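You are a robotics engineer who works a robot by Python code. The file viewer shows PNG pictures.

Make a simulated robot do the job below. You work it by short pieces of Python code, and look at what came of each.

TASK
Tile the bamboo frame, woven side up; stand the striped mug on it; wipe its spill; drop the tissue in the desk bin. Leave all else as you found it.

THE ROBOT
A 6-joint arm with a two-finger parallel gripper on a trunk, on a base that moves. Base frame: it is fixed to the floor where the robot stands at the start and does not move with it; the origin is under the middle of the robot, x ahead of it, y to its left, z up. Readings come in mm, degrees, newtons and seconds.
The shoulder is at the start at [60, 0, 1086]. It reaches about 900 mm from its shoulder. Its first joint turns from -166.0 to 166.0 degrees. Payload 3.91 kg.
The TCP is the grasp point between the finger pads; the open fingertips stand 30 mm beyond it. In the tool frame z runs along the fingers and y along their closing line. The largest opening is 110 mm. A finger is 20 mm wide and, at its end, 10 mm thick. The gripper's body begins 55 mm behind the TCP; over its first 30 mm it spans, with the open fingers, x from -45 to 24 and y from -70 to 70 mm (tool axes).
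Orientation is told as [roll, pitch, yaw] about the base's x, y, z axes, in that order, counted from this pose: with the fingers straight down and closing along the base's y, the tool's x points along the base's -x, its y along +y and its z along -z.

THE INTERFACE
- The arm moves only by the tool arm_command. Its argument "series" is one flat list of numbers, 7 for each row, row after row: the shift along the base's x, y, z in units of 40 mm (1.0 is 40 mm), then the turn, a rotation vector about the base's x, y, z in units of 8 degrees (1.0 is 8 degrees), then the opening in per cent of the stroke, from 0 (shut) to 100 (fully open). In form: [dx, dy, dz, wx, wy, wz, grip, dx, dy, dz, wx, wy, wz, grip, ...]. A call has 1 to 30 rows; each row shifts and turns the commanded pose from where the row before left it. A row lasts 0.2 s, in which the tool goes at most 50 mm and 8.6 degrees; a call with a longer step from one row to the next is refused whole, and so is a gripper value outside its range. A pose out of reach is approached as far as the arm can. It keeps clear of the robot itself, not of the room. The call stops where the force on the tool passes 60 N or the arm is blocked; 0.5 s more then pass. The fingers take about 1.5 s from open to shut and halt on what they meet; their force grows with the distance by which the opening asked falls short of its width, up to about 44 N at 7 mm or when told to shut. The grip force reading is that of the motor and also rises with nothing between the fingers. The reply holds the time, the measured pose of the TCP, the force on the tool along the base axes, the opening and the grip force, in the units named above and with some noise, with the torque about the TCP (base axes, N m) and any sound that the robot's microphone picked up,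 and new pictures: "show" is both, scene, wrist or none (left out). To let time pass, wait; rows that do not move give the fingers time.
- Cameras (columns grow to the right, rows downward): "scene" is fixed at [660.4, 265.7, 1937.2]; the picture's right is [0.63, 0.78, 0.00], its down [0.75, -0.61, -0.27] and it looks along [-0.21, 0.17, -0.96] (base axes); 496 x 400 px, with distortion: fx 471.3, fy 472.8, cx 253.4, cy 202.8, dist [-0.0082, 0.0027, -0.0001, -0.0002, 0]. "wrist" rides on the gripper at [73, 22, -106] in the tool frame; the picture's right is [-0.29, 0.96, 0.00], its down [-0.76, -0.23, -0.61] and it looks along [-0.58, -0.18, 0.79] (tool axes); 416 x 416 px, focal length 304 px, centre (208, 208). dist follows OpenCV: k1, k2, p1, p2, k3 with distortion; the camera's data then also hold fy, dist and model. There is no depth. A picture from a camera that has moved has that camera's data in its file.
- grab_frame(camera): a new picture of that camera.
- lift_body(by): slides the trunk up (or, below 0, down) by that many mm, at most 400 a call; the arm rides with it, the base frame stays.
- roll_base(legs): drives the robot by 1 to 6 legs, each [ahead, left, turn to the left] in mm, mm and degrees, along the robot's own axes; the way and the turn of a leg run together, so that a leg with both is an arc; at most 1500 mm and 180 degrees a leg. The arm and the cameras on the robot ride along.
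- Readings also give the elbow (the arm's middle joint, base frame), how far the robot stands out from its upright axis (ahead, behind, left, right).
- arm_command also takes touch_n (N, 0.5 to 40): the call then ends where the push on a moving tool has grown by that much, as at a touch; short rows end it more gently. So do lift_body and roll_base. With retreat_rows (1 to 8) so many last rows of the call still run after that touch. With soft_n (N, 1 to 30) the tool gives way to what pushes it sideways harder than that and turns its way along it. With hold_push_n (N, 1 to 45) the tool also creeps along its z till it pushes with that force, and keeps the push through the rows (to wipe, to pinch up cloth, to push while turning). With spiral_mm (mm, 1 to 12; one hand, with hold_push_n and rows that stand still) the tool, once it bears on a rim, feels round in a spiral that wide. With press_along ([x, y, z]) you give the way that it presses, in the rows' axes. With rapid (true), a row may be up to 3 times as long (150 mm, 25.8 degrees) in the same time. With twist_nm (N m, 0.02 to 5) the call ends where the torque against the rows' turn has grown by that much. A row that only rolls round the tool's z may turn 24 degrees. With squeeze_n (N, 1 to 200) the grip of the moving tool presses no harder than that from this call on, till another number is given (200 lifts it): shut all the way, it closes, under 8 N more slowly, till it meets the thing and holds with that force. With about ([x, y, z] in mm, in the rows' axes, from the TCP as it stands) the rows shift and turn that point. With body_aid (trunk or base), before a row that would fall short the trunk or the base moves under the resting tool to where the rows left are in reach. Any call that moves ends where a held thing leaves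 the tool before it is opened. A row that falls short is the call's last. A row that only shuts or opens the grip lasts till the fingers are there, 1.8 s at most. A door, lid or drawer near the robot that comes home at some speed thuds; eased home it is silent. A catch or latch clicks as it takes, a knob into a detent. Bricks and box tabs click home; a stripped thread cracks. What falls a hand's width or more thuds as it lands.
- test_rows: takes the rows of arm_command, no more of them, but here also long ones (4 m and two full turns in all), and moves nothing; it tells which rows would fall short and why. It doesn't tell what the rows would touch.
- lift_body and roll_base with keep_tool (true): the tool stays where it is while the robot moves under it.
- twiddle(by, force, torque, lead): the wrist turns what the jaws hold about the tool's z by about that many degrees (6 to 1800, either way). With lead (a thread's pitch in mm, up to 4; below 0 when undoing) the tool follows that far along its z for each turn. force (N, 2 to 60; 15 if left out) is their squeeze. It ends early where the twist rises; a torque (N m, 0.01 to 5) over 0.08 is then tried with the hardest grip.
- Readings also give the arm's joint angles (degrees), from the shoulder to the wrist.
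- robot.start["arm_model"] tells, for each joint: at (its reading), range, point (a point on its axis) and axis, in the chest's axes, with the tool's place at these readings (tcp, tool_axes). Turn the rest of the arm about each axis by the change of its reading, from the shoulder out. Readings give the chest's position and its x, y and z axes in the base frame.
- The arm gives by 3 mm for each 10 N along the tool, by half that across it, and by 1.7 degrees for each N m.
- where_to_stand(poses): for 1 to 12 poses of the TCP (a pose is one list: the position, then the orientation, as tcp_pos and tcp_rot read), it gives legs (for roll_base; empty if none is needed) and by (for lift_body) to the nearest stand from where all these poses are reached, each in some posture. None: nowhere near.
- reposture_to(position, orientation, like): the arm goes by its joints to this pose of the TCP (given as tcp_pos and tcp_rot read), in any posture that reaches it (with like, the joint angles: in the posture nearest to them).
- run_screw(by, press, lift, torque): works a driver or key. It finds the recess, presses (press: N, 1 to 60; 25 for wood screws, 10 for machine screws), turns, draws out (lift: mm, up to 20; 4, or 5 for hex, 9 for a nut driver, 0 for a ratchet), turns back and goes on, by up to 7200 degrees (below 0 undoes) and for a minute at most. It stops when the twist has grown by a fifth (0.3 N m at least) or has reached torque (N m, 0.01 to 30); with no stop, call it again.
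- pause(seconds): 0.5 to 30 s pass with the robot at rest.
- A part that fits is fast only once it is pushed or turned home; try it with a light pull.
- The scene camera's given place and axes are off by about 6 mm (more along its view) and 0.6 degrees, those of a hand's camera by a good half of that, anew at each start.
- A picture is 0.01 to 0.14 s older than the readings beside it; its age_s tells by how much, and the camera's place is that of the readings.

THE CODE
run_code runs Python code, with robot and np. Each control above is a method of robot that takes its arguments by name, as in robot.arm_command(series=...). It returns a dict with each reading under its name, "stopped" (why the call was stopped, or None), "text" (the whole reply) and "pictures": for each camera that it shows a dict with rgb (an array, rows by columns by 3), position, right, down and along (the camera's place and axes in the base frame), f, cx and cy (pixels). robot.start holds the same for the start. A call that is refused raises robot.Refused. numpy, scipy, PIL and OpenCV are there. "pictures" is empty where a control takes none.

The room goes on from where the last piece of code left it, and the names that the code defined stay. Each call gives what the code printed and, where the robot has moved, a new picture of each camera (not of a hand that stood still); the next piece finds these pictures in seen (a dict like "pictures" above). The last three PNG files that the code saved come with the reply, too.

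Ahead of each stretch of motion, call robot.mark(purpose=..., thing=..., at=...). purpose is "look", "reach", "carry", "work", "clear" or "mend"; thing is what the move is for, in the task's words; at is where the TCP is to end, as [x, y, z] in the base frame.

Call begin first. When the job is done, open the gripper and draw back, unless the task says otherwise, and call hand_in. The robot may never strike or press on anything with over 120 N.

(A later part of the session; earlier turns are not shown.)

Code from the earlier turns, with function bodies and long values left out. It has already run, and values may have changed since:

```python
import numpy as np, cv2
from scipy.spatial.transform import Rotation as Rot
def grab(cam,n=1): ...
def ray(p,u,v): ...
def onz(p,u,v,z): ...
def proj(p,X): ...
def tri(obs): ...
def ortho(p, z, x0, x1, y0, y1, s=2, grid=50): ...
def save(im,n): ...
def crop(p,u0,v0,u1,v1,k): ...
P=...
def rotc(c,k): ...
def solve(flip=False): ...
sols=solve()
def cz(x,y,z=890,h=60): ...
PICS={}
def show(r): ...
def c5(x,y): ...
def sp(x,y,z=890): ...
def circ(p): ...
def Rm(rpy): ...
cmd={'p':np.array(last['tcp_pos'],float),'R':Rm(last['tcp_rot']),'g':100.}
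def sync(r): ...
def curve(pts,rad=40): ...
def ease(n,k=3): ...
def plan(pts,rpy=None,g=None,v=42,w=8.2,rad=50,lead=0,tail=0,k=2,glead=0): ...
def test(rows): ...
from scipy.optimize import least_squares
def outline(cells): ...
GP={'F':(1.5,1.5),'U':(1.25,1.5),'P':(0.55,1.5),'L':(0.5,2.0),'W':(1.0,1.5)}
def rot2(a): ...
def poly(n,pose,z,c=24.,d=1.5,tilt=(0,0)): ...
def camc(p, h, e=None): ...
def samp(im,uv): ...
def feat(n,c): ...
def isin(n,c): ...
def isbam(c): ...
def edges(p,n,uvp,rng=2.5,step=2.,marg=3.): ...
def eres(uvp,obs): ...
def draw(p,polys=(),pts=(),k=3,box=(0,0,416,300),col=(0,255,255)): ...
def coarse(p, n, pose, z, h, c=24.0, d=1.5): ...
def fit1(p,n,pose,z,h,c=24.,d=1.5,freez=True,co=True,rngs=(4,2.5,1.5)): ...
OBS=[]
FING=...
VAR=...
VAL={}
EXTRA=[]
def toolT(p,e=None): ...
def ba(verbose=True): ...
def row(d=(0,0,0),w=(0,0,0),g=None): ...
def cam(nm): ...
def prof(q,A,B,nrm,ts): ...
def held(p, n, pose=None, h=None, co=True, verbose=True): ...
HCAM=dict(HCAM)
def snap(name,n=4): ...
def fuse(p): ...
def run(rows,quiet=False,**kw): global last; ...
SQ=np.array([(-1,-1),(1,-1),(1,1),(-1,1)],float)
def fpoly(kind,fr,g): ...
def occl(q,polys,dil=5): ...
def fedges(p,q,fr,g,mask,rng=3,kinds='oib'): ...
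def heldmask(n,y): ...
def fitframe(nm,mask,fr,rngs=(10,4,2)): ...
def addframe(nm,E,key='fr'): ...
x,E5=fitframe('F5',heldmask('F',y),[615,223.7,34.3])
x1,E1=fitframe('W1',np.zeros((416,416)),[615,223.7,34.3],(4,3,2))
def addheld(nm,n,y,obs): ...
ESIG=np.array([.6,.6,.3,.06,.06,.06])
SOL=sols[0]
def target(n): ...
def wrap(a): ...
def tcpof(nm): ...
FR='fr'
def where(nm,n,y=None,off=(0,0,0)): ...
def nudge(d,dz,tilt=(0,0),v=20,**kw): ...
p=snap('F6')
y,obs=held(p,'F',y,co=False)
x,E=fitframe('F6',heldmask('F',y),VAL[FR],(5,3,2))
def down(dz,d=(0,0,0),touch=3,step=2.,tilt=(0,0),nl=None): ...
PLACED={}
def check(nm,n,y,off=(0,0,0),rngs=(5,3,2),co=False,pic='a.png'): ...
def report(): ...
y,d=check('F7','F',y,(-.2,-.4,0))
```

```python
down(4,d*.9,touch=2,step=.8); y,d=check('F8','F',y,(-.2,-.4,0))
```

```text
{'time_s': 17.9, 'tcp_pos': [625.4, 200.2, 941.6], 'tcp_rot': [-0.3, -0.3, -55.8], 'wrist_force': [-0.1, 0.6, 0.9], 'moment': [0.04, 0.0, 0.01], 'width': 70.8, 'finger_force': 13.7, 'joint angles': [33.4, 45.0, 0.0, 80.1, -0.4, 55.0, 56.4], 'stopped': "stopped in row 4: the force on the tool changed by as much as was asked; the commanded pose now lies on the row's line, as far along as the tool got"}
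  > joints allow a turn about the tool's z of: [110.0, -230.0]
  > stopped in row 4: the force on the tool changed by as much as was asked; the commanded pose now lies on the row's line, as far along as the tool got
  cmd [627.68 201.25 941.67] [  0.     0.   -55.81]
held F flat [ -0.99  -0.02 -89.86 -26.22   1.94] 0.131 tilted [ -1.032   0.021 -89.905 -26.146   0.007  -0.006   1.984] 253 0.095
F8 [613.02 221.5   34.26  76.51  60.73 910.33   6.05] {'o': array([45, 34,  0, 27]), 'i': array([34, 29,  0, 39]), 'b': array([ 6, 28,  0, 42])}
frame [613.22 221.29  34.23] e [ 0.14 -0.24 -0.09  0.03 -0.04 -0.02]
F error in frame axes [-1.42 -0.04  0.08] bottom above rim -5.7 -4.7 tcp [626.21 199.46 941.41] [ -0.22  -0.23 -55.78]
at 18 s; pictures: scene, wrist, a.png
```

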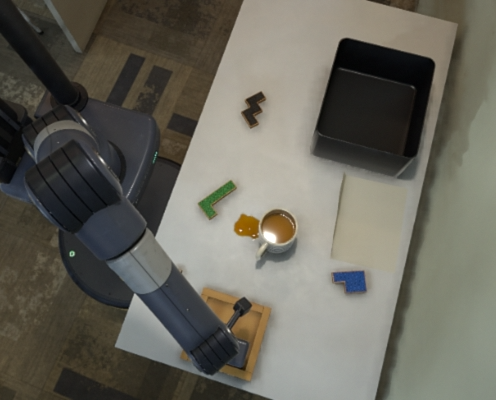

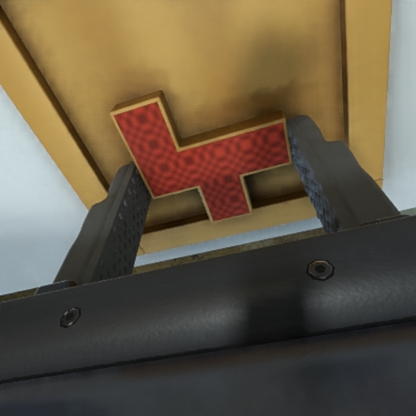

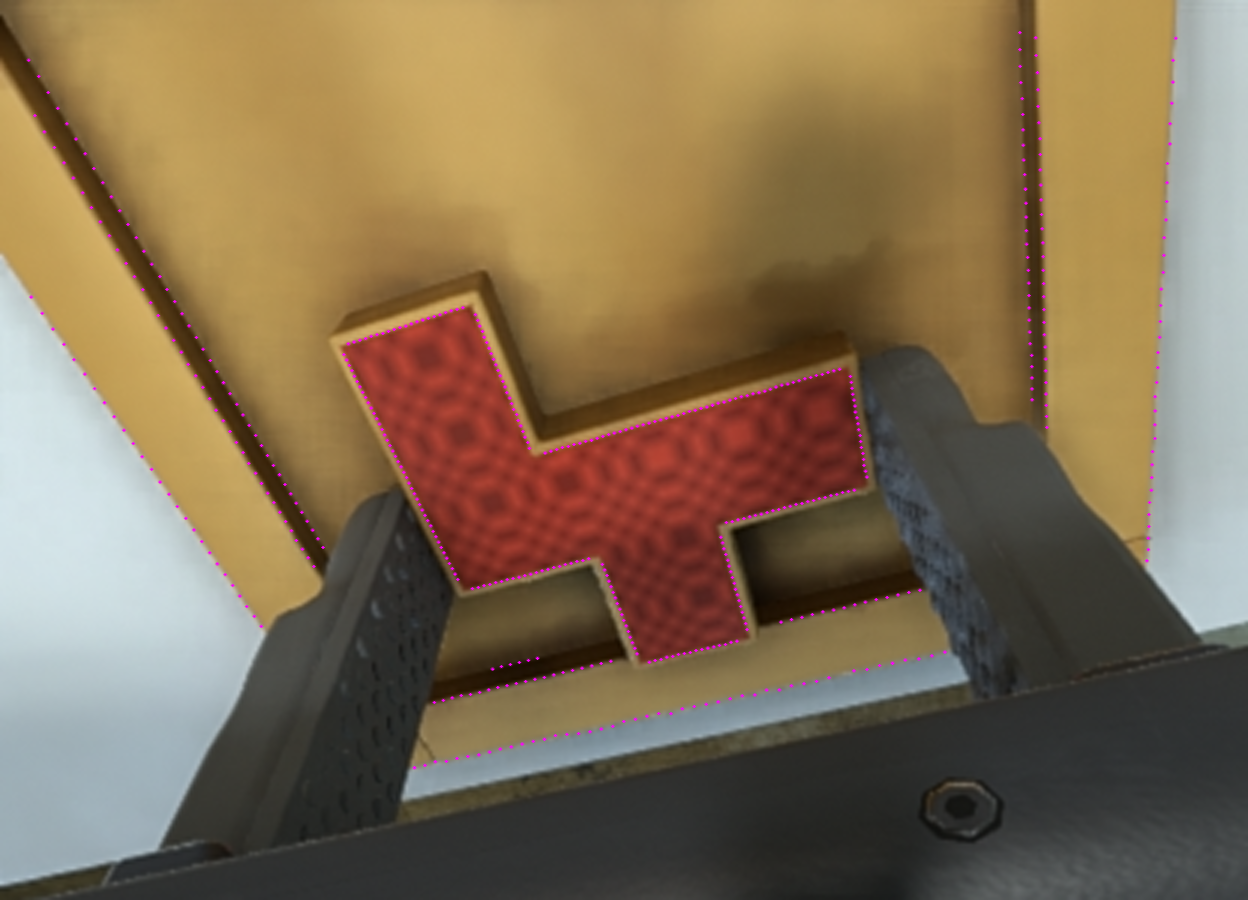

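```python
run([row((d[0]/2,d[1]/2,-.2))]*2); y,d=check('F9','F',y,(-.2,-.4,0))
```

```text
{'time_s': 18.3, 'tcp_pos': [628.1, 200.9, 941.2], 'tcp_rot': [-0.2, -0.3, -55.8], 'wrist_force': [-0.2, 0.0, 1.1], 'moment': [0.01, -0.01, 0.02], 'width': 70.8, 'finger_force': 12.9, 'joint angles': [33.3, 45.1, 0.0, 79.8, -0.4, 55.1, 56.5], 'stopped': None}
  > joints allow a turn about the tool's z of: [110.0, -230.0]
  cmd [628.82 202.08 941.27] [  0.     0.   -55.81]
held F flat [ -0.93  -0.03 -89.85 -26.27   1.93] 0.127 tilted [ -0.981   0.007 -89.902 -26.17    0.006  -0.006   1.981] 253 0.093
F9 [613.88 221.86  34.16  76.45  60.69 910.2    6.08] {'o': array([43, 33,  0, 27]), 'i': array([34, 28,  0, 39]), 'b': array([ 3, 23,  0, 42])}
frame [613.34 221.34  34.23] e [-0.55 -0.48  0.09  0.02 -0.01  0.05]
F error in frame axes [-0.06 -0.22  0.04] bottom above rim -5.9 -4.9 tcp [627.53 200.17 941.14] [ -0.23  -0.21 -55.82]
at 18 s; pictures: scene, wrist, a.png
```

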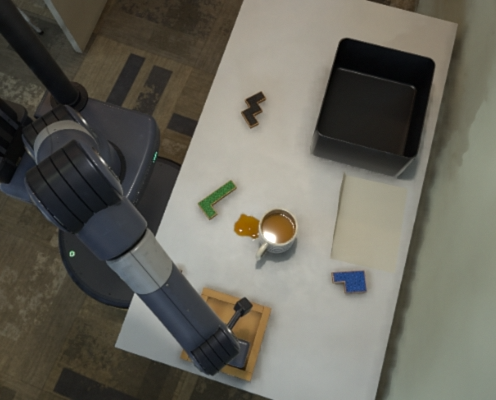

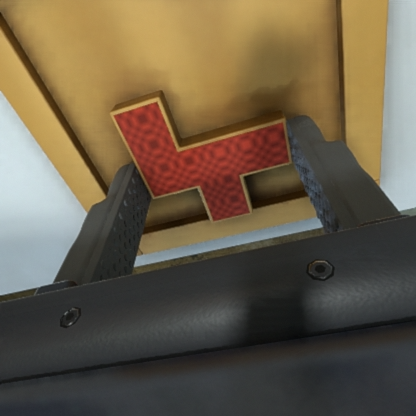

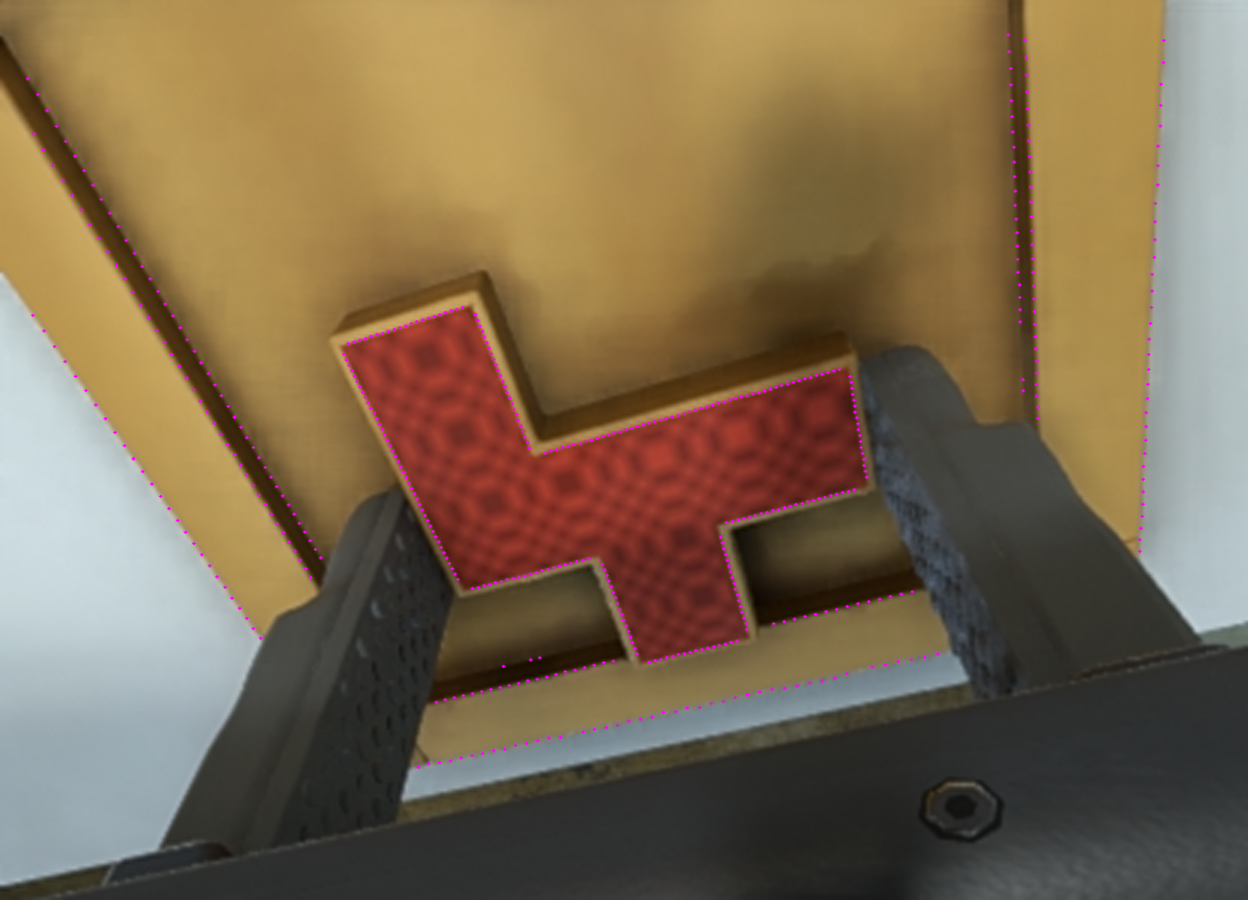

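```python
GP['U']=(1.1,1.5)
VAR['zin']=(np.array([914.3]),np.array([.7])); VAL['zin']=np.array([914.3])
def look(nm,pic='a.png',rngs=(5,3,2)):
    p=snap(nm) if nm not in PICS else PICS[nm]; q=cam(nm); pts=[]
    mask=occl(q,[poly(m,VAL[k],VAL['zin'][0],24,0) for m,k in PLACED.items()],7)
    x,E=fitframe(nm,mask,VAL[FR],rngs); addframe(nm,E,FR); pts+=[o[:,1:] for o in E.values()]; ba(False)
    for m,k in PLACED.items():
        q=cam(nm); uv=proj(q,poly(m,VAL[k],VAL['zin'][0],24,VAL['d'+m][0])); o=edges(p,m,uv,2.)
        if len(o)>10:
            s=least_squares(lambda x:np.r_[eres(proj(q,poly(m,x,VAL['zin'][0],24,VAL['d'+m][0])),o),(x-VAL[k])*.3],VAL[k],loss='soft_l1',f_scale=.2)
            o=o[np.abs(s.fun[:-3])<.5]; print('  seen',m,len(o),'shift',(rot2(-VAL[FR][2])@(s.x-VAL[k])[:2]).round(2),(s.x-VAL[k])[2].round(2))
            OBS.append((nm,m,k,o)); pts.append(o[:,1:])
    ba(False); report(); save(draw(p,[],np.vstack(pts)),pic)
def placed(n,key,off=(0,0,0)):
    fr=VAL[FR]; t=target(n)+off; v=np.r_[fr[:2]+rot2(fr[2])@t[:2],fr[2]+t[2]]; VAR[key]=(v,np.array([3,3,3.])); VAL[key]=v.copy(); PLACED[n]=key
robot.mark(purpose='clear',thing='red tile',at=[628,201,975])
run([row(g=78)]); placed('F','Fa',(-.26,-.6,0)); snap('F10')
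robot.mark(purpose='reach',thing='white tile',at=[449,187,936])
rows=plan([cmd['p']+[0,0,45],[449.3,186.8,960]],[0,0,31],lead=2,rad=40); print(len(rows))
run(rows); p=snap('U1'); look('F10','b.png'); print(VAL['zin'])
save(crop(p,60,40,380,280,4),'a.png')
```

```text
{'time_s': 19.1, 'tcp_pos': [628.1, 201.3, 941.0], 'tcp_rot': [-0.3, -0.3, -55.8], 'wrist_force': [0.0, 1.1, -0.1], 'moment': [0.03, -0.02, 0.01], 'width': 85.5, 'finger_force': 0.0, 'joint angles': [33.3, 45.2, 0.0, 79.8, -0.4, 55.1, 56.6], 'stopped': None}
  > mean force: [-0.17, -0.12, 0.02]
  > joints allow a turn about the tool's z of: [110.0, -230.0]
  cmd [628.82 202.08 941.27] [  0.     0.   -55.81]
14
{'time_s': 22.9, 'tcp_pos': [447.6, 185.8, 959.6], 'tcp_rot': [-0.1, -0.6, 30.8], 'wrist_force': [-0.1, -0.7, -0.3], 'moment': [-0.04, -0.02, 0.0], 'width': 85.5, 'finger_force': 0.1, 'joint angles': [36.0, 22.4, 0.0, 115.4, 0.3, 41.7, -33.4], 'stopped': None}
  > joints allow a turn about the tool's z of: [200.0, -140.0]
  cmd [449.3 186.8 960. ] [ 0.  0. 31.]
F10 [613.35 221.46  34.19  76.52  60.73 910.33   6.04] {'o': array([52, 24,  0, 25]), 'i': array([42, 24,  0, 35]), 'b': array([ 7, 16,  0, 37])}
  seen F 249 shift [ 0.44 -0.18] 0.18
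  placed F [ 0.25 -0.61  0.17]
[914.62098388]
at 23 s; pictures: scene, wrist, b.png, a.png
```

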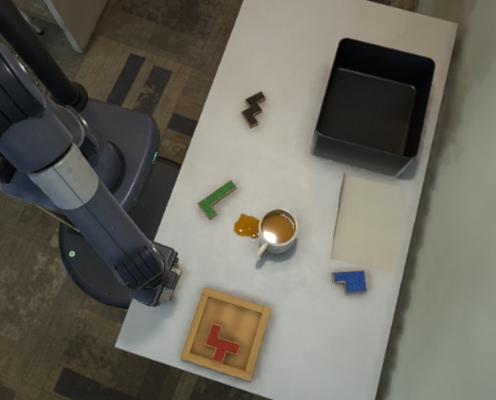

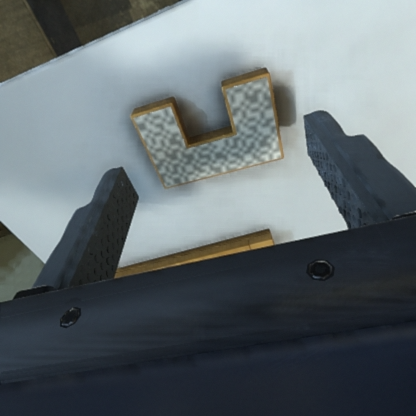

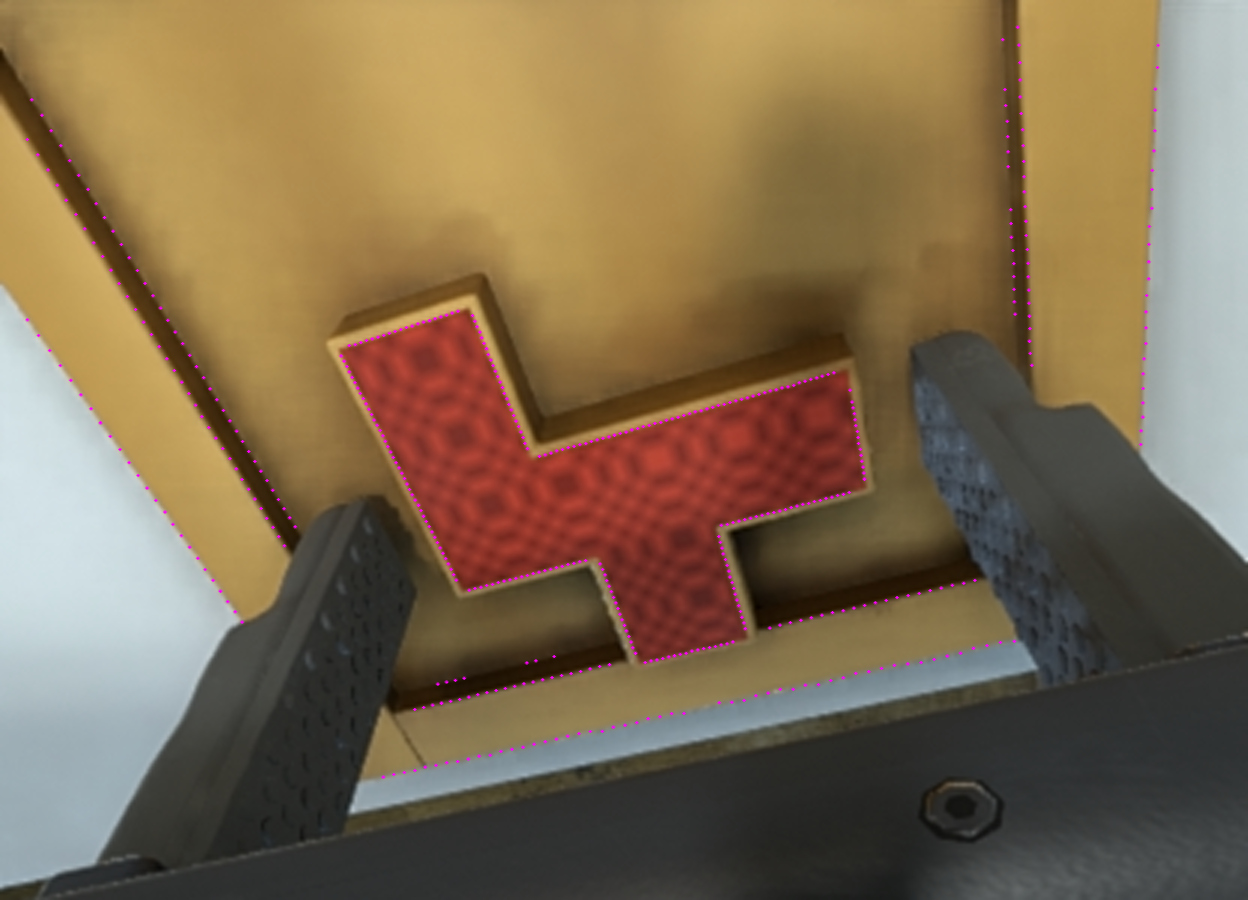

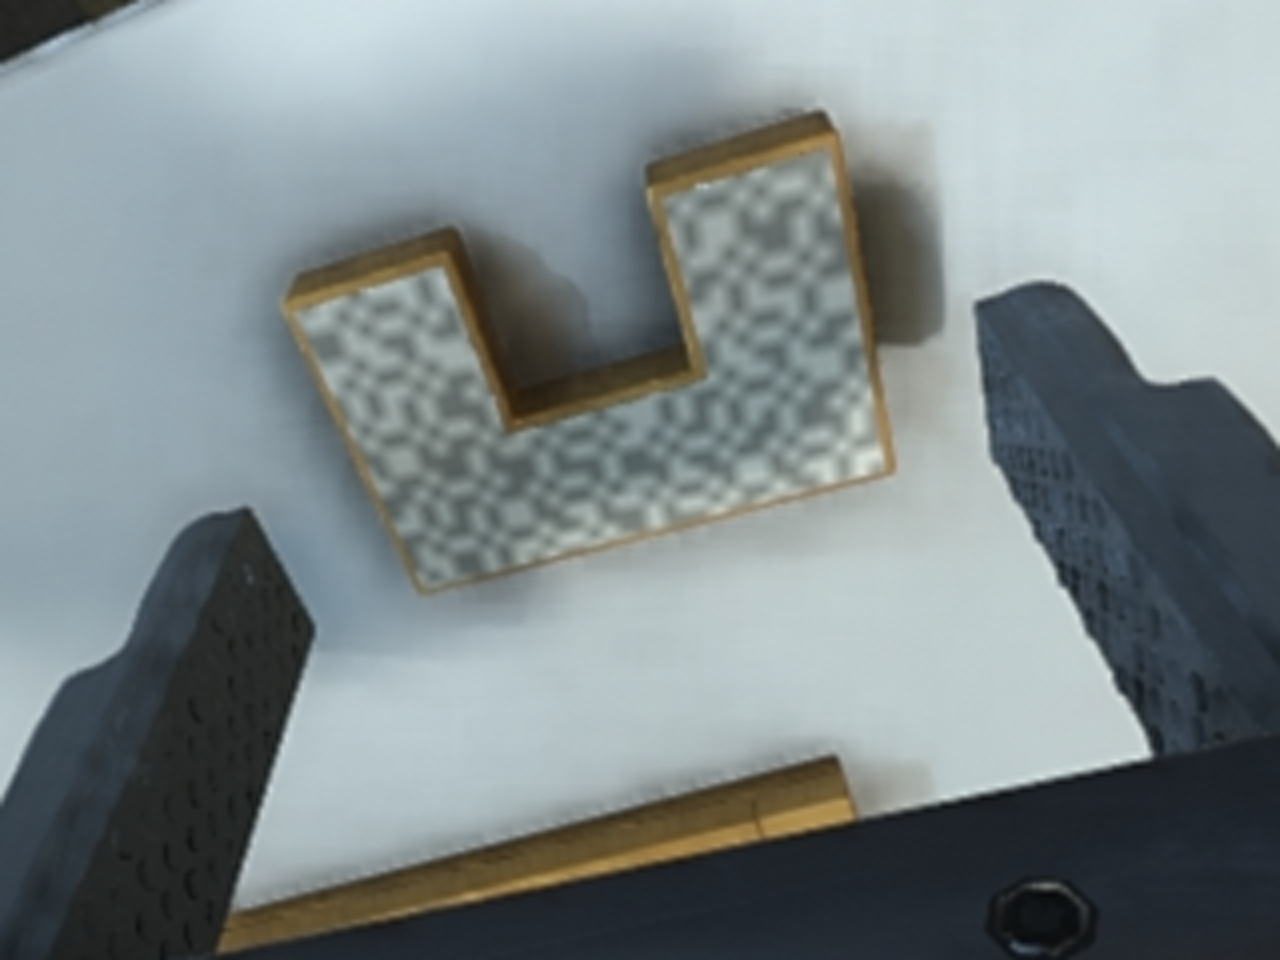

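```python
def feat(n,c):
    R,G,B=c[...,0],c[...,1],c[...,2]
    return {'F':G,'L':R,'P':R,'W':R,'U':R-B}[n]
def ontable(nm,n,pose,co=True):
    p=PICS[nm]; x,obs,sd=fit1(p,n,pose,VAL['ztop'][0],VAL['H'],24,2.,co=co,rngs=(6,4,2.5,1.5) if not co else (4,2.5,1.5)); print(x.round(2),len(obs),round(sd,3))
    VAR[n+'0']=(x[:3],np.array([30,30,10.])); OBS.append((nm,n,n+'0',obs)); ba(['H',n+'0','d'+n,'e'+nm,'ztop'])
    save(draw(p,[],obs[:,1:]),'a.png'); t,R=tcpof(nm); print('tcp',t.round(2),R.as_euler('xyz',degrees=True).round(2))
q=cam('U1'); A=onz(q,165,187.5,910);B=onz(q,282,157,910); a=np.degrees(np.arctan2(*(B-A)[1::-1]))-90
c=(A+B)[:2]/2-rot2(a)@[.9*24-1,0]; print(c,a)
ontable('U1','U',[*c,a],co=False)
```

```text
[448.26247813 184.49160481] 30.960383566409078
[449.01 184.96  30.81 909.32   1.97] 207 0.157
H [-1.601  0.352  8.451 -0.103 -0.279 -0.06  -0.   ] +- [0.14 0.27 0.4  0.04 0.05 0.05 0.  ]
ztop [909.85] +- [0.32]
dU [1.97] +- [0.02]
U0 [448.99 184.97  30.8 ] +- [0.63 0.61 0.11]
eU1 [ 0.    0.    0.43  0.03 -0.04  0.  ] +- [0.6  0.6  0.18 0.06 0.06 0.06]
{'W1F0': 0.72, 'F1F0': 0.3, 'F2F0': 0.25, 'F3F0': 0.25, 'F10Fa': 0.22, 'U1U0': 0.33, 'fingW1': 0.42, 'fingF1': 0.3, 'x0': 0.38, 'x1': 0.21, 'x2': 0.22, 'x3': 0.29, 'x4': 0.21, 'x5': 0.43, 'x6': 0.22, 'x7': 0.43, 'x8': 0.21, 'x9': 0.42, 'x10': 0.21, 'x11': 0.4, 'x12': 0.43}
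tcp [448.22 185.54 960.16] [-0.06 -0.56 30.85]
at 23 s; pictures: a.png
```

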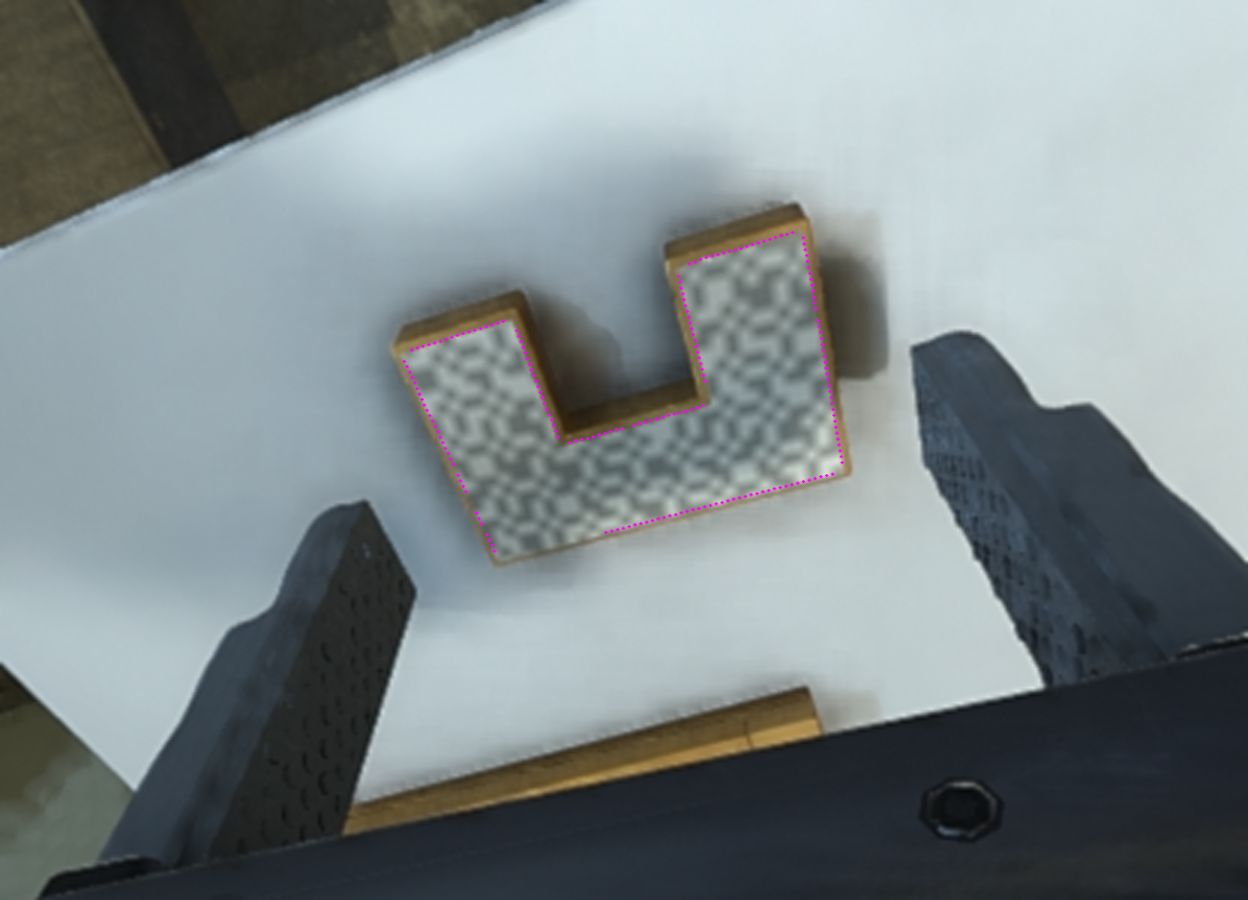

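```python
def grasp(nm,n,rel,h=26.3,g=None,sq=16):
    t,R=tcpof(nm); v=VAL[n+'0']; d=np.r_[v[:2],VAL['ztop'][0]+h]-t; dR=Rm([0,0,v[2]-rel])*R.inv(); rv=dR.as_rotvec(); rv[:2]*=.6
    rows=plan([cmd['p']+d*[1,1,.5],cmd['p']+d],Rot.from_rotvec(rv)*cmd['R'],g=g,v=12,rad=10)
    return run(rows+[row(g=0)],squeeze_n=sq)
grasp('U1','U',0); p=snap('U2'); y,obs=held(p,'U',[0,0,0,-26.3],co=False); save(draw(p,[],obs[:,1:]),'a.png')
```

```text
{'time_s': 25.9, 'tcp_pos': [450.2, 186.2, 934.6], 'tcp_rot': [0.2, 0.2, 31.0], 'wrist_force': [0.0, 0.5, -0.4], 'moment': [0.01, 0.0, -0.02], 'width': 70.5, 'finger_force': 13.0, 'joint angles': [35.9, 26.7, 0.0, 115.6, 0.1, 37.9, -33.1], 'stopped': None}
  > joints allow a turn about the tool's z of: [200.0, -140.0]
  cmd [450.07 186.23 935.99] [ 0.04  0.34 30.95]
held U flat [ -0.44  -0.01   0.16 -25.14   1.93] 0.162 tilted [ -0.426  -0.      0.026 -25.161  -0.006  -0.006   1.901] 171 0.132
at 26 s; pictures: scene, wrist, a.png
```

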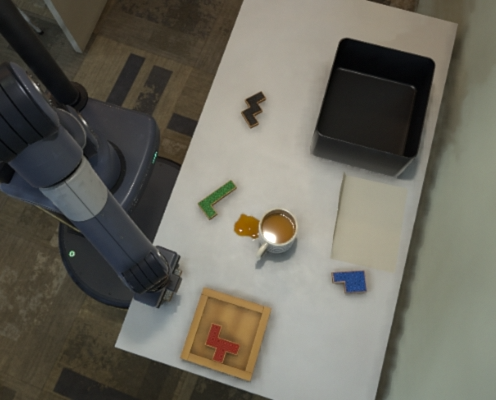

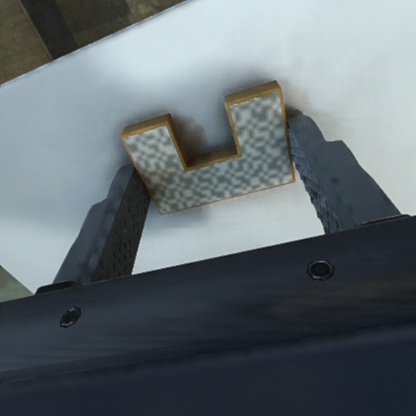

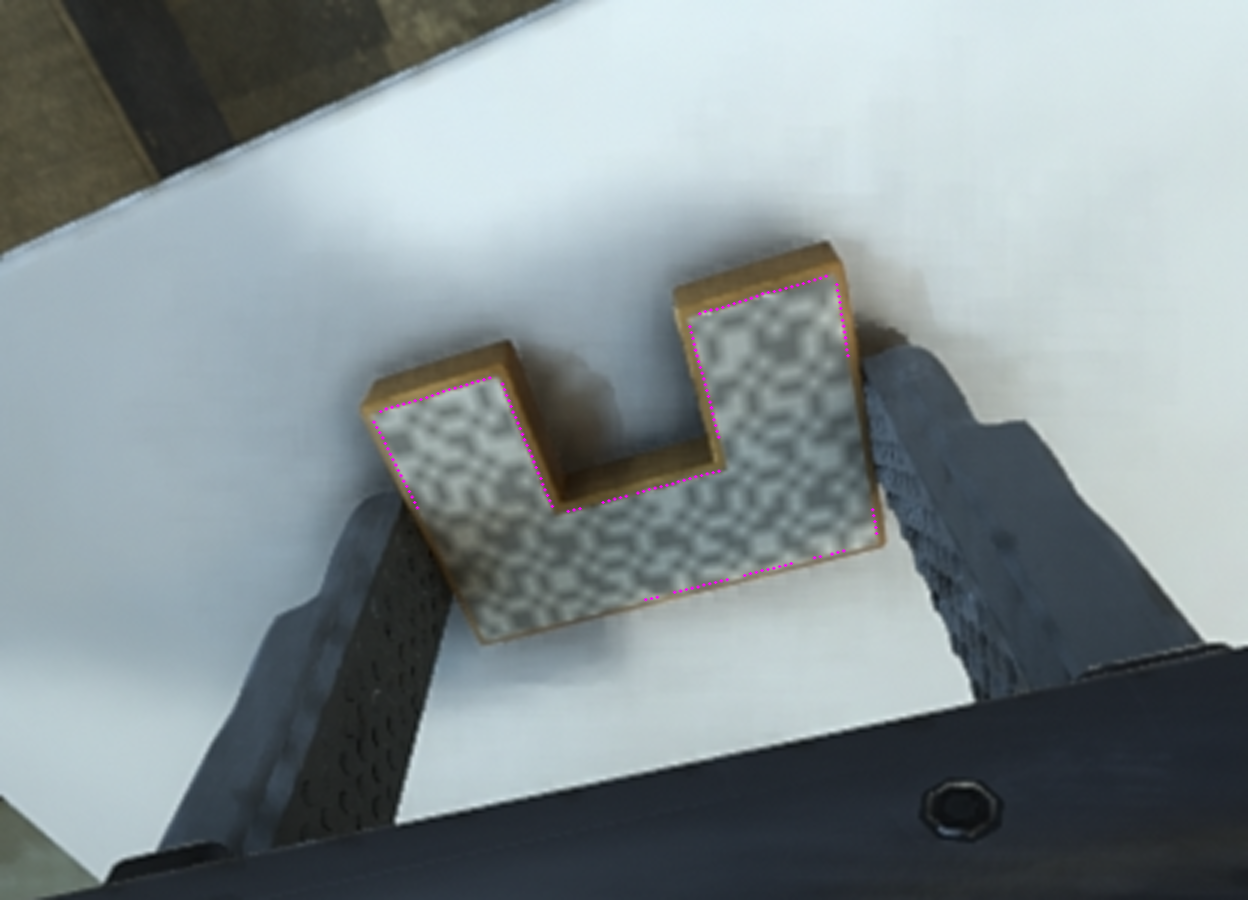

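```python
def handfor(n,y,off=(0,0,0),above=9):
    fr=VAL[FR]; t=target(n)+off; a=wrap(fr[2]+t[2]-y[2])
    return np.r_[fr[:2]+rot2(fr[2])@t[:2]-rot2(a)@y[:2],VAL['fg'][2]+above+10.2-y[3]],a
offU=np.array([.15,-.3,0])
X,a=handfor('U',y,offU,10); print(X,a)
robot.mark(purpose='carry',thing='white tile',at=[float(X[0]),float(X[1]),941])
run(plan([cmd['p']+[0,0,40],X+[0,0,18],X],[0,0.1,a],rad=30,v=35))
y,d=check('U3','U',y,offU)
```

```text
[659.21596409 223.1899853  955.53144516] 34.1990506117028
{'time_s': 28.7, 'tcp_pos': [658.2, 221.7, 954.6], 'tcp_rot': [0.0, -0.2, 33.9], 'wrist_force': [0.8, -0.8, -0.7], 'moment': [0.02, 0.02, 0.01], 'width': 70.5, 'finger_force': 13.0, 'joint angles': [31.2, 47.5, 0.0, 72.3, 0.2, 59.8, -31.5], 'stopped': None}
  > joints allow a turn about the tool's z of: [200.0, -140.0]
  cmd [659.22 223.19 955.53] [-0.   0.1 34.2]
held U flat [ -0.43   0.02   0.1  -24.72   1.81] 0.177 tilted [ -0.378  -0.012   0.007 -24.831   0.01   -0.005   1.849] 215 0.128
U3 [612.97 221.04  34.14  76.27  60.74 909.88  10.14] {'o': array([20,  9,  0,  0]), 'i': array([12,  8, 29,  0]), 'b': array([ 0,  0, 29,  0])}
  seen F 150 shift [-0.59  0.19] -0.02
frame [613.26 221.37  34.26] e [0.12 0.42 0.85 0.07 0.21 0.13]
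  placed F [ 0.2  -0.47  0.19]
U error in frame axes [-1.22 -0.65 -0.11] bottom above rim 9.9 10.6 tcp [658.45 221.9  955.41] [ 0.16 -0.13 34.08]
at 29 s; pictures: scene, wrist, a.png
```

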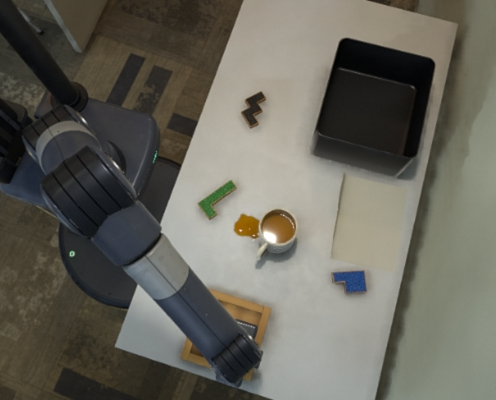

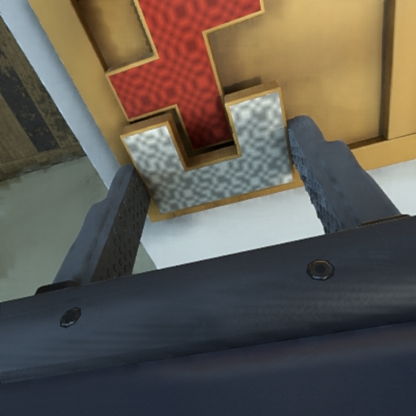

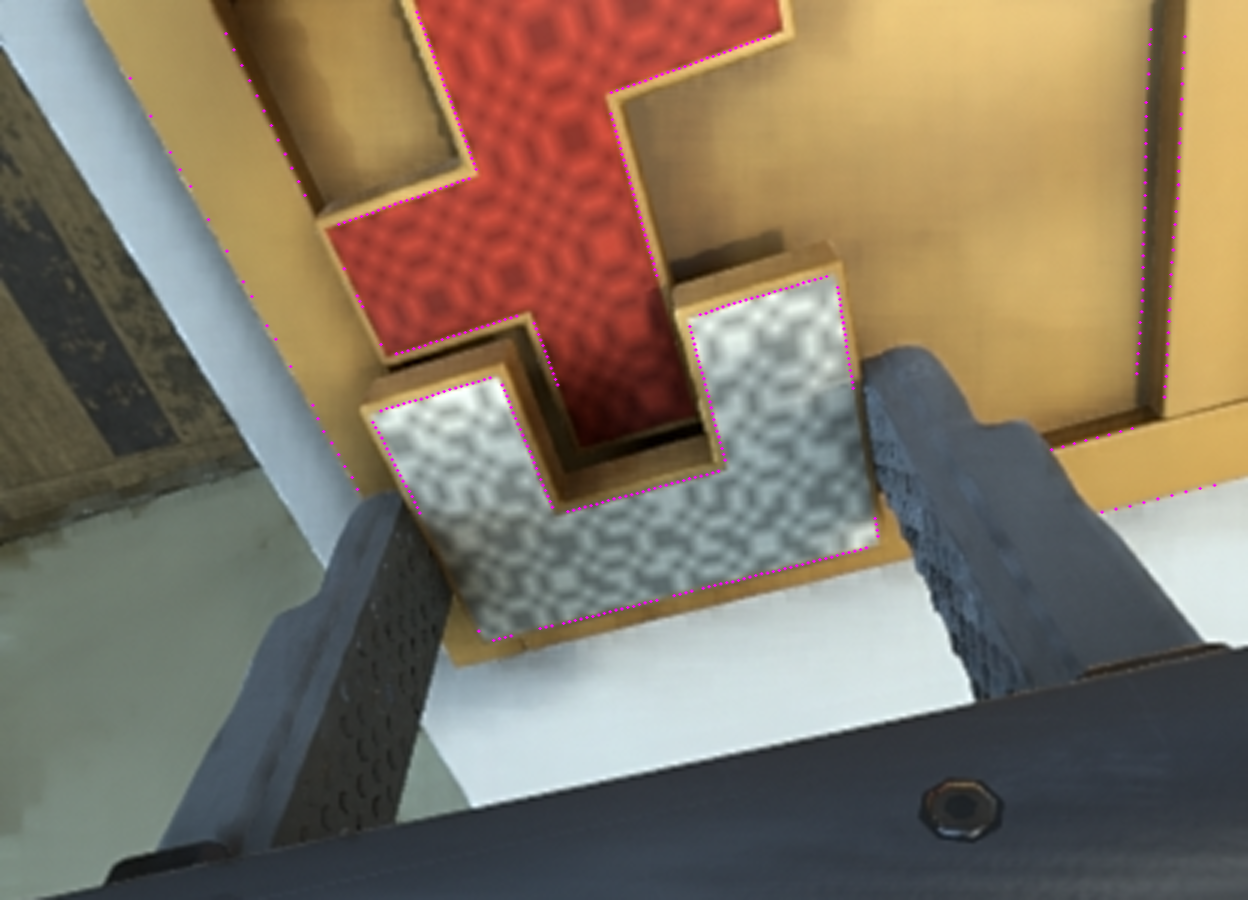

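```python
import inspect
def ba(verbose=True):
    names=sorted(set([o[0] for o in OBS]+[n for f,ns in EXTRA for n in ns]))
    var=dict(VAR)
    for n in names: var['e'+n]=(np.zeros(6),ESIG)
    keys=list(var); idx={}; k=0
    for n in keys: idx[n]=slice(k,k+len(var[n][0])); k+=len(var[n][0])
    x0=np.concatenate([var[n][0] for n in keys]); sg=np.concatenate([var[n][1] for n in keys])
    xs=np.concatenate([VAL.get(n,var[n][0]) for n in keys])
    lite={n:{k:v for k,v in PICS[n].items() if k not in('rgb','f32','r')} for n in PICS}
    cache={}
    def cc(n,h,e):
        k=(n,h.tobytes(),e.tobytes())
        if k not in cache: cache[k]=camc(lite[n],h,e)
        return cache[k]
    def f(x,parts=False):
        V={n:x[idx[n]] for n in keys}; cams={n:cc(n,V['H'],V['e'+n]) for n in names}; res={}
        for nm,n,key,obs in OBS:
            v=V[key]
            pl=poly(n,v[:3],V['ztop'][0] if key.endswith('0') else V['zin'][0],V['c'][0],V['d'+n][0])
            e=eres(proj(cams[nm],pl),obs)/.45; res[nm+key]=e-.7*e.mean()
        for nm,w,uv in FING:
            t,R=toolT(lite[nm]); fx,hw,fz,go,fy=V['fing']; y=(w+go)/2
            X=t+np.array([(fx+hw,fy-y,fz),(fx-hw,fy-y,fz),(fx+hw,fy+y,fz),(fx-hw,fy+y,fz)])@R.T
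            res['fing'+nm]=np.nan_to_num((proj(cc(nm,V['H'],np.zeros(6)),X)-np.array(uv)).ravel()/.35)
        for i,(g,ns) in enumerate(EXTRA): res['x%d'%i]=np.atleast_1d(g(V,cams))
        if parts: return res
        return np.concatenate([(x-x0)/sg]+list(res.values()))
    s=least_squares(f,xs,x_scale=sg,max_nfev=3)
    sd=np.sqrt(np.diag(np.linalg.inv(s.jac.T@s.jac)))
    for n in keys:
        VAL[n]=s.x[idx[n]]
        if verbose is True or (verbose and n in verbose): print(n,VAL[n].round(3 if n=='H' else 2),'+-',sd[idx[n]].round(2))
    bad={k:round(float(np.sqrt(np.mean(v**2))),2) for k,v in f(s.x,True).items() if np.sqrt(np.mean(v**2))>.55}
    if bad: print('large residuals',bad)
def addheld(nm,n,y,obs):
    key='h'+nm; VAR[key]=(np.r_[y[0],0,y[2:6]],np.array([5,.1,2,5,.02,.02])); q={k:v for k,v in PICS[nm].items() if k not in('rgb','f32','r')}; q.update(HCAM)
    def g(V,C):
        e=eres(proj(camc(q,V['H']),poly(n,V[key][:3],V[key][3],V['c'][0],V['d'+n][0],V[key][4:6])),obs)/.45; return e-.7*e.mean()
    EXTRA.append((g,[]))
def fitframe(nm,mask,fr,rngs=(10,4,2)):
    p=PICS[nm]; q=cam(nm); g=VAL['fg'].copy(); g0=g.copy(); fr0=np.array(fr,float); x=np.r_[fr,g]
    for rng in rngs:
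        E=fedges(p,q,x[:3],x[3:],mask,rng,'o' if rng>5 else 'oi')
        f=lambda x:np.concatenate([eres(proj(q,fpoly(k,x[:3],x[3:])),o) for k,o in E.items()]+[(x[3:]-g0)*[1,1,.5,1],(x[:3]-fr0)*.05])
        x=least_squares(f,x,loss='soft_l1',f_scale=.3).x
    E={k:o[np.abs(eres(proj(q,fpoly(k,x[:3],x[3:])),o))<.7] for k,o in E.items()}
    print(nm,x.round(2),{k:np.bincount(o[:,0].astype(int),minlength=4) for k,o in E.items()})
    return x,E
def isin(n,c):
    R,G,B=c[...,0],c[...,1],c[...,2]
    return {'F':(R>1.7*G)&(R>35),'L':(G>1.2*R)&(G>1.15*B),'P':(B>1.6*R)&(B>70),'W':(R<95)&(R>B-14),'U':(B>70)&(R>70)}[n]
def isbam(c): 
    R,G,B=c[...,0],c[...,1],c[...,2]
    return (R>B+10)&(R>45)
EXTRA.pop();EXTRA.pop();OBS.pop(); ESIG=np.array([.7,.7,.5,.06,.06,.06])
import time; t0=time.time()
y,d=check('U3','U',y,offU); ba(['H','fg','zin','hU3','dU']); print(time.time()-t0)
```

```text
held U flat [ -0.28  -0.04   0.1  -24.83   1.82] 0.188 tilted [ -0.249  -0.048   0.012 -24.914   0.01   -0.005   1.852] 244 0.136
U3 [612.99 221.57  34.31  76.41  60.92 910.6    6.32] {'o': array([22, 10,  0,  0]), 'i': array([12,  8, 29,  0])}
large residuals {'x14': 0.64}
  seen F 186 shift [-0.05  0.03] -0.07
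large residuals {'x14': 0.66}
frame [613.31 221.42  34.23] e [ 0.32  0.29  0.35  0.01 -0.02  0.03]
  placed F [ 0.22 -0.63  0.13]
U error in frame axes [-1.02 -0.95 -0.27] bottom above rim 8.8 10.0 tcp [658.65 221.77 954.92] [-0.02 -0.28 33.98]
H [-1.578  0.434  8.533 -0.084 -0.277 -0.061 -0.001] +- [0.14 0.27 0.39 0.04 0.05 0.05 0.  ]
dU [1.9] +- [0.04]
fg [ 76.39  60.63 910.3    6.05] +- [0.12 0.1  0.34 0.03]
zin [914.59] +- [0.32]
hU3 [ -0.28  -0.03  -0.02 -24.95   0.01  -0.01] +- [0.23 0.05 0.1  0.31 0.   0.  ]
large residuals {'x14': 0.66}
5.182622194290161
at 29 s; pictures: a.png
```

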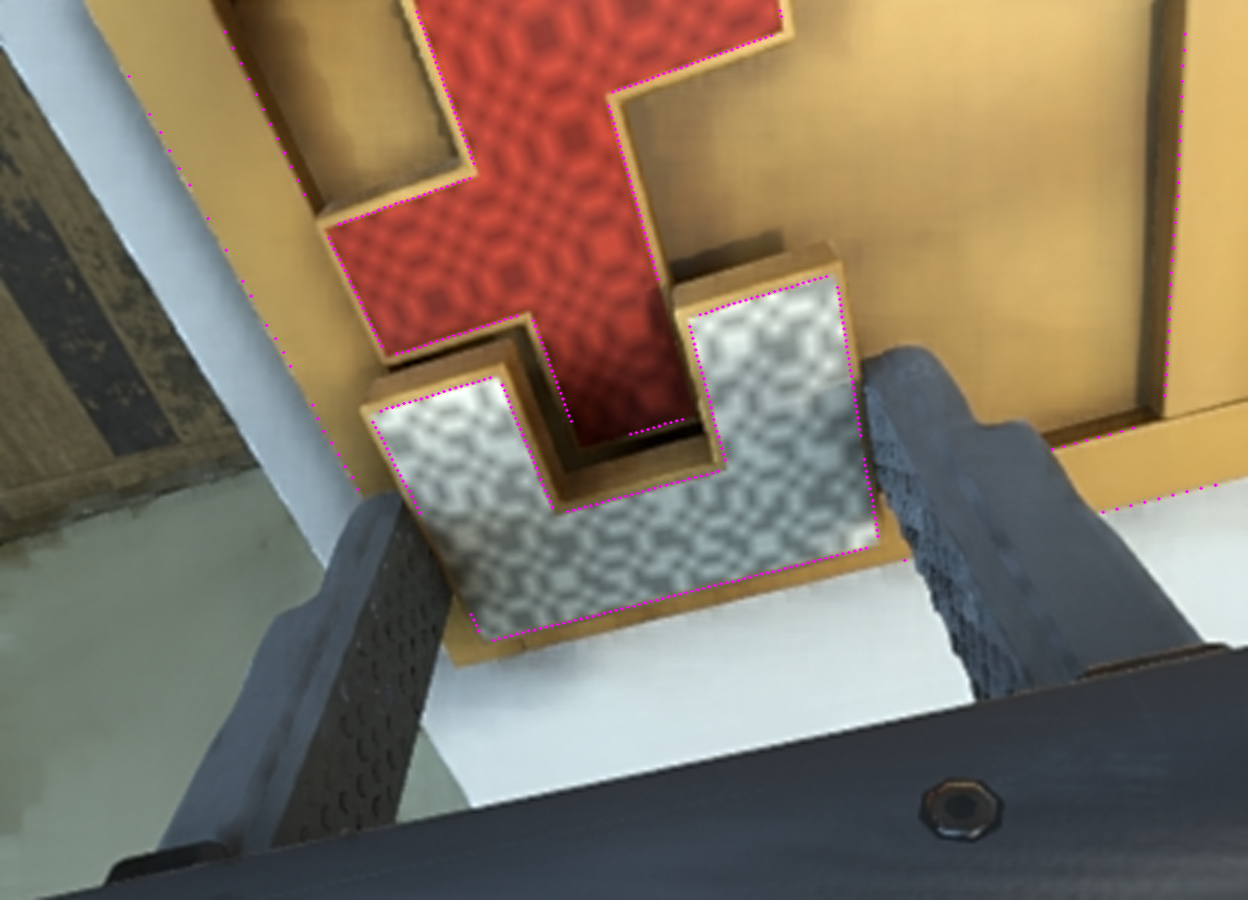

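```python
def step(d,dz,n=2,**kw): return run([row((d[0]/n,d[1]/n,dz/n),(0,0,d[2]/n))]*n,**kw)
step(d,-3.3); y,d=check('U4','U',y,offU)
```

```text
{'time_s': 29.6, 'tcp_pos': [659.4, 223.3, 951.7], 'tcp_rot': [0.1, -0.2, 33.9], 'wrist_force': [-0.5, 0.2, -0.2], 'moment': [0.0, 0.02, 0.01], 'width': 70.5, 'finger_force': 13.0, 'joint angles': [31.0, 48.0, 0.0, 72.2, 0.2, 59.5, -31.3], 'stopped': None}
  > joints allow a turn about the tool's z of: [200.0, -140.0]
  cmd [659.52 224.55 952.23] [ 0.    0.1  34.47]
held U flat [ -0.3   -0.02   0.08 -24.88   1.82] 0.184 tilted [ -0.266  -0.026  -0.017 -24.97    0.01   -0.005   1.853] 239 0.13
U4 [613.69 221.2   34.15  76.22  60.72 910.12   6.05] {'o': array([24, 46,  0,  0]), 'i': array([12,  7, 29,  0])}
large residuals {'x14': 0.65, 'x16': 0.57}
  seen F 198 shift [0.13 0.01] 0.0
large residuals {'x14': 0.64, 'x16': 0.58}
frame [613.35 221.39  34.21] e [-0.35  0.19  0.21 -0.01 -0.06  0.03]
  placed F [ 0.27 -0.6   0.13]
U error in frame axes [-0.21  0.35 -0.23] bottom above rim 5.9 7.0 tcp [658.63 223.23 951.92] [ 0.02 -0.27 34.01]
at 30 s; pictures: scene, wrist, a.png
```

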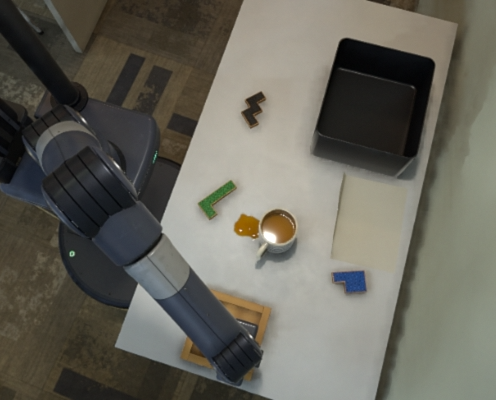

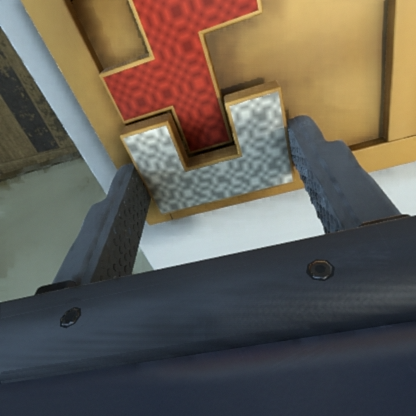

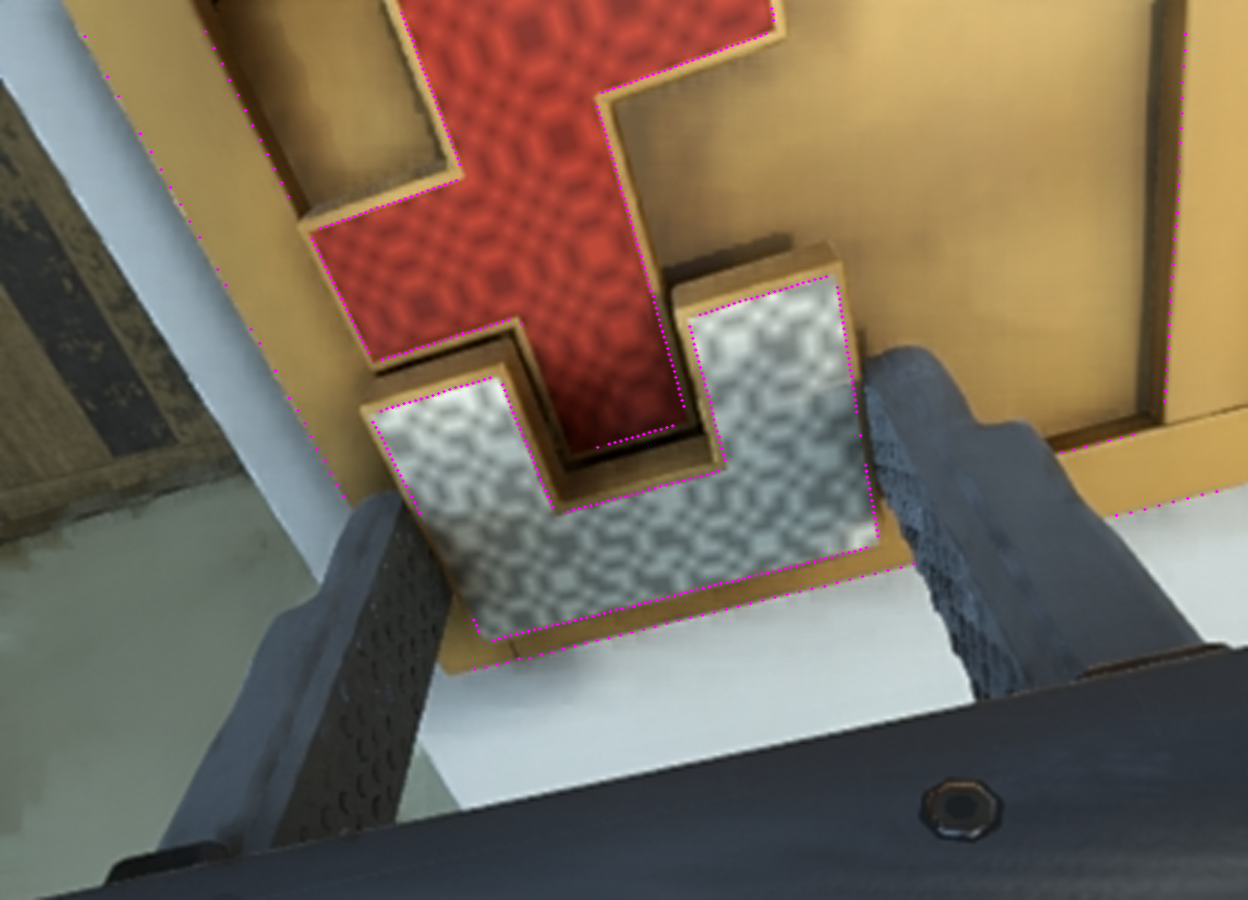

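```python
down(10.4,d,touch=3,step=1.6,nl=1); y,d=check('U5','U',y,offU)
```

```text
{'time_s': 31.2, 'tcp_pos': [659.7, 223.2, 941.7], 'tcp_rot': [0.0, -0.2, 34.5], 'wrist_force': [0.0, 0.6, 0.2], 'moment': [-0.02, 0.01, -0.02], 'width': 70.5, 'finger_force': 13.3, 'joint angles': [31.1, 48.9, 0.0, 72.4, 0.2, 58.4, -31.9], 'stopped': None}
  > joints allow a turn about the tool's z of: [200.0, -140.0]
  cmd [659.89 224.38 941.83] [ 0.   0.1 34.7]
held U flat [ -0.31  -0.01   0.1  -24.91   1.85] 0.141 tilted [ -0.275  -0.013  -0.027 -24.989   0.005  -0.007   1.867] 239 0.111
U5 [613.72 221.26  34.33  76.15  60.65 909.58   6.06] {'o': array([21, 42,  0,  0]), 'i': array([12,  8, 21,  0])}
large residuals {'x14': 0.63, 'x16': 0.57}
  seen F 164 shift [-0.02  0.  ] -0.04
large residuals {'x14': 0.63, 'x16': 0.57}
frame [613.38 221.39  34.22] e [-0.22  0.13  0.68 -0.02 -0.02 -0.04]
  placed F [ 0.28 -0.59  0.11]
U error in frame axes [ 0.02 -0.36  0.27] bottom above rim -3.7 -2.8 tcp [659.27 222.8  942.17] [-0.01 -0.22 34.52]
at 31 s; pictures: scene, wrist, a.png
```

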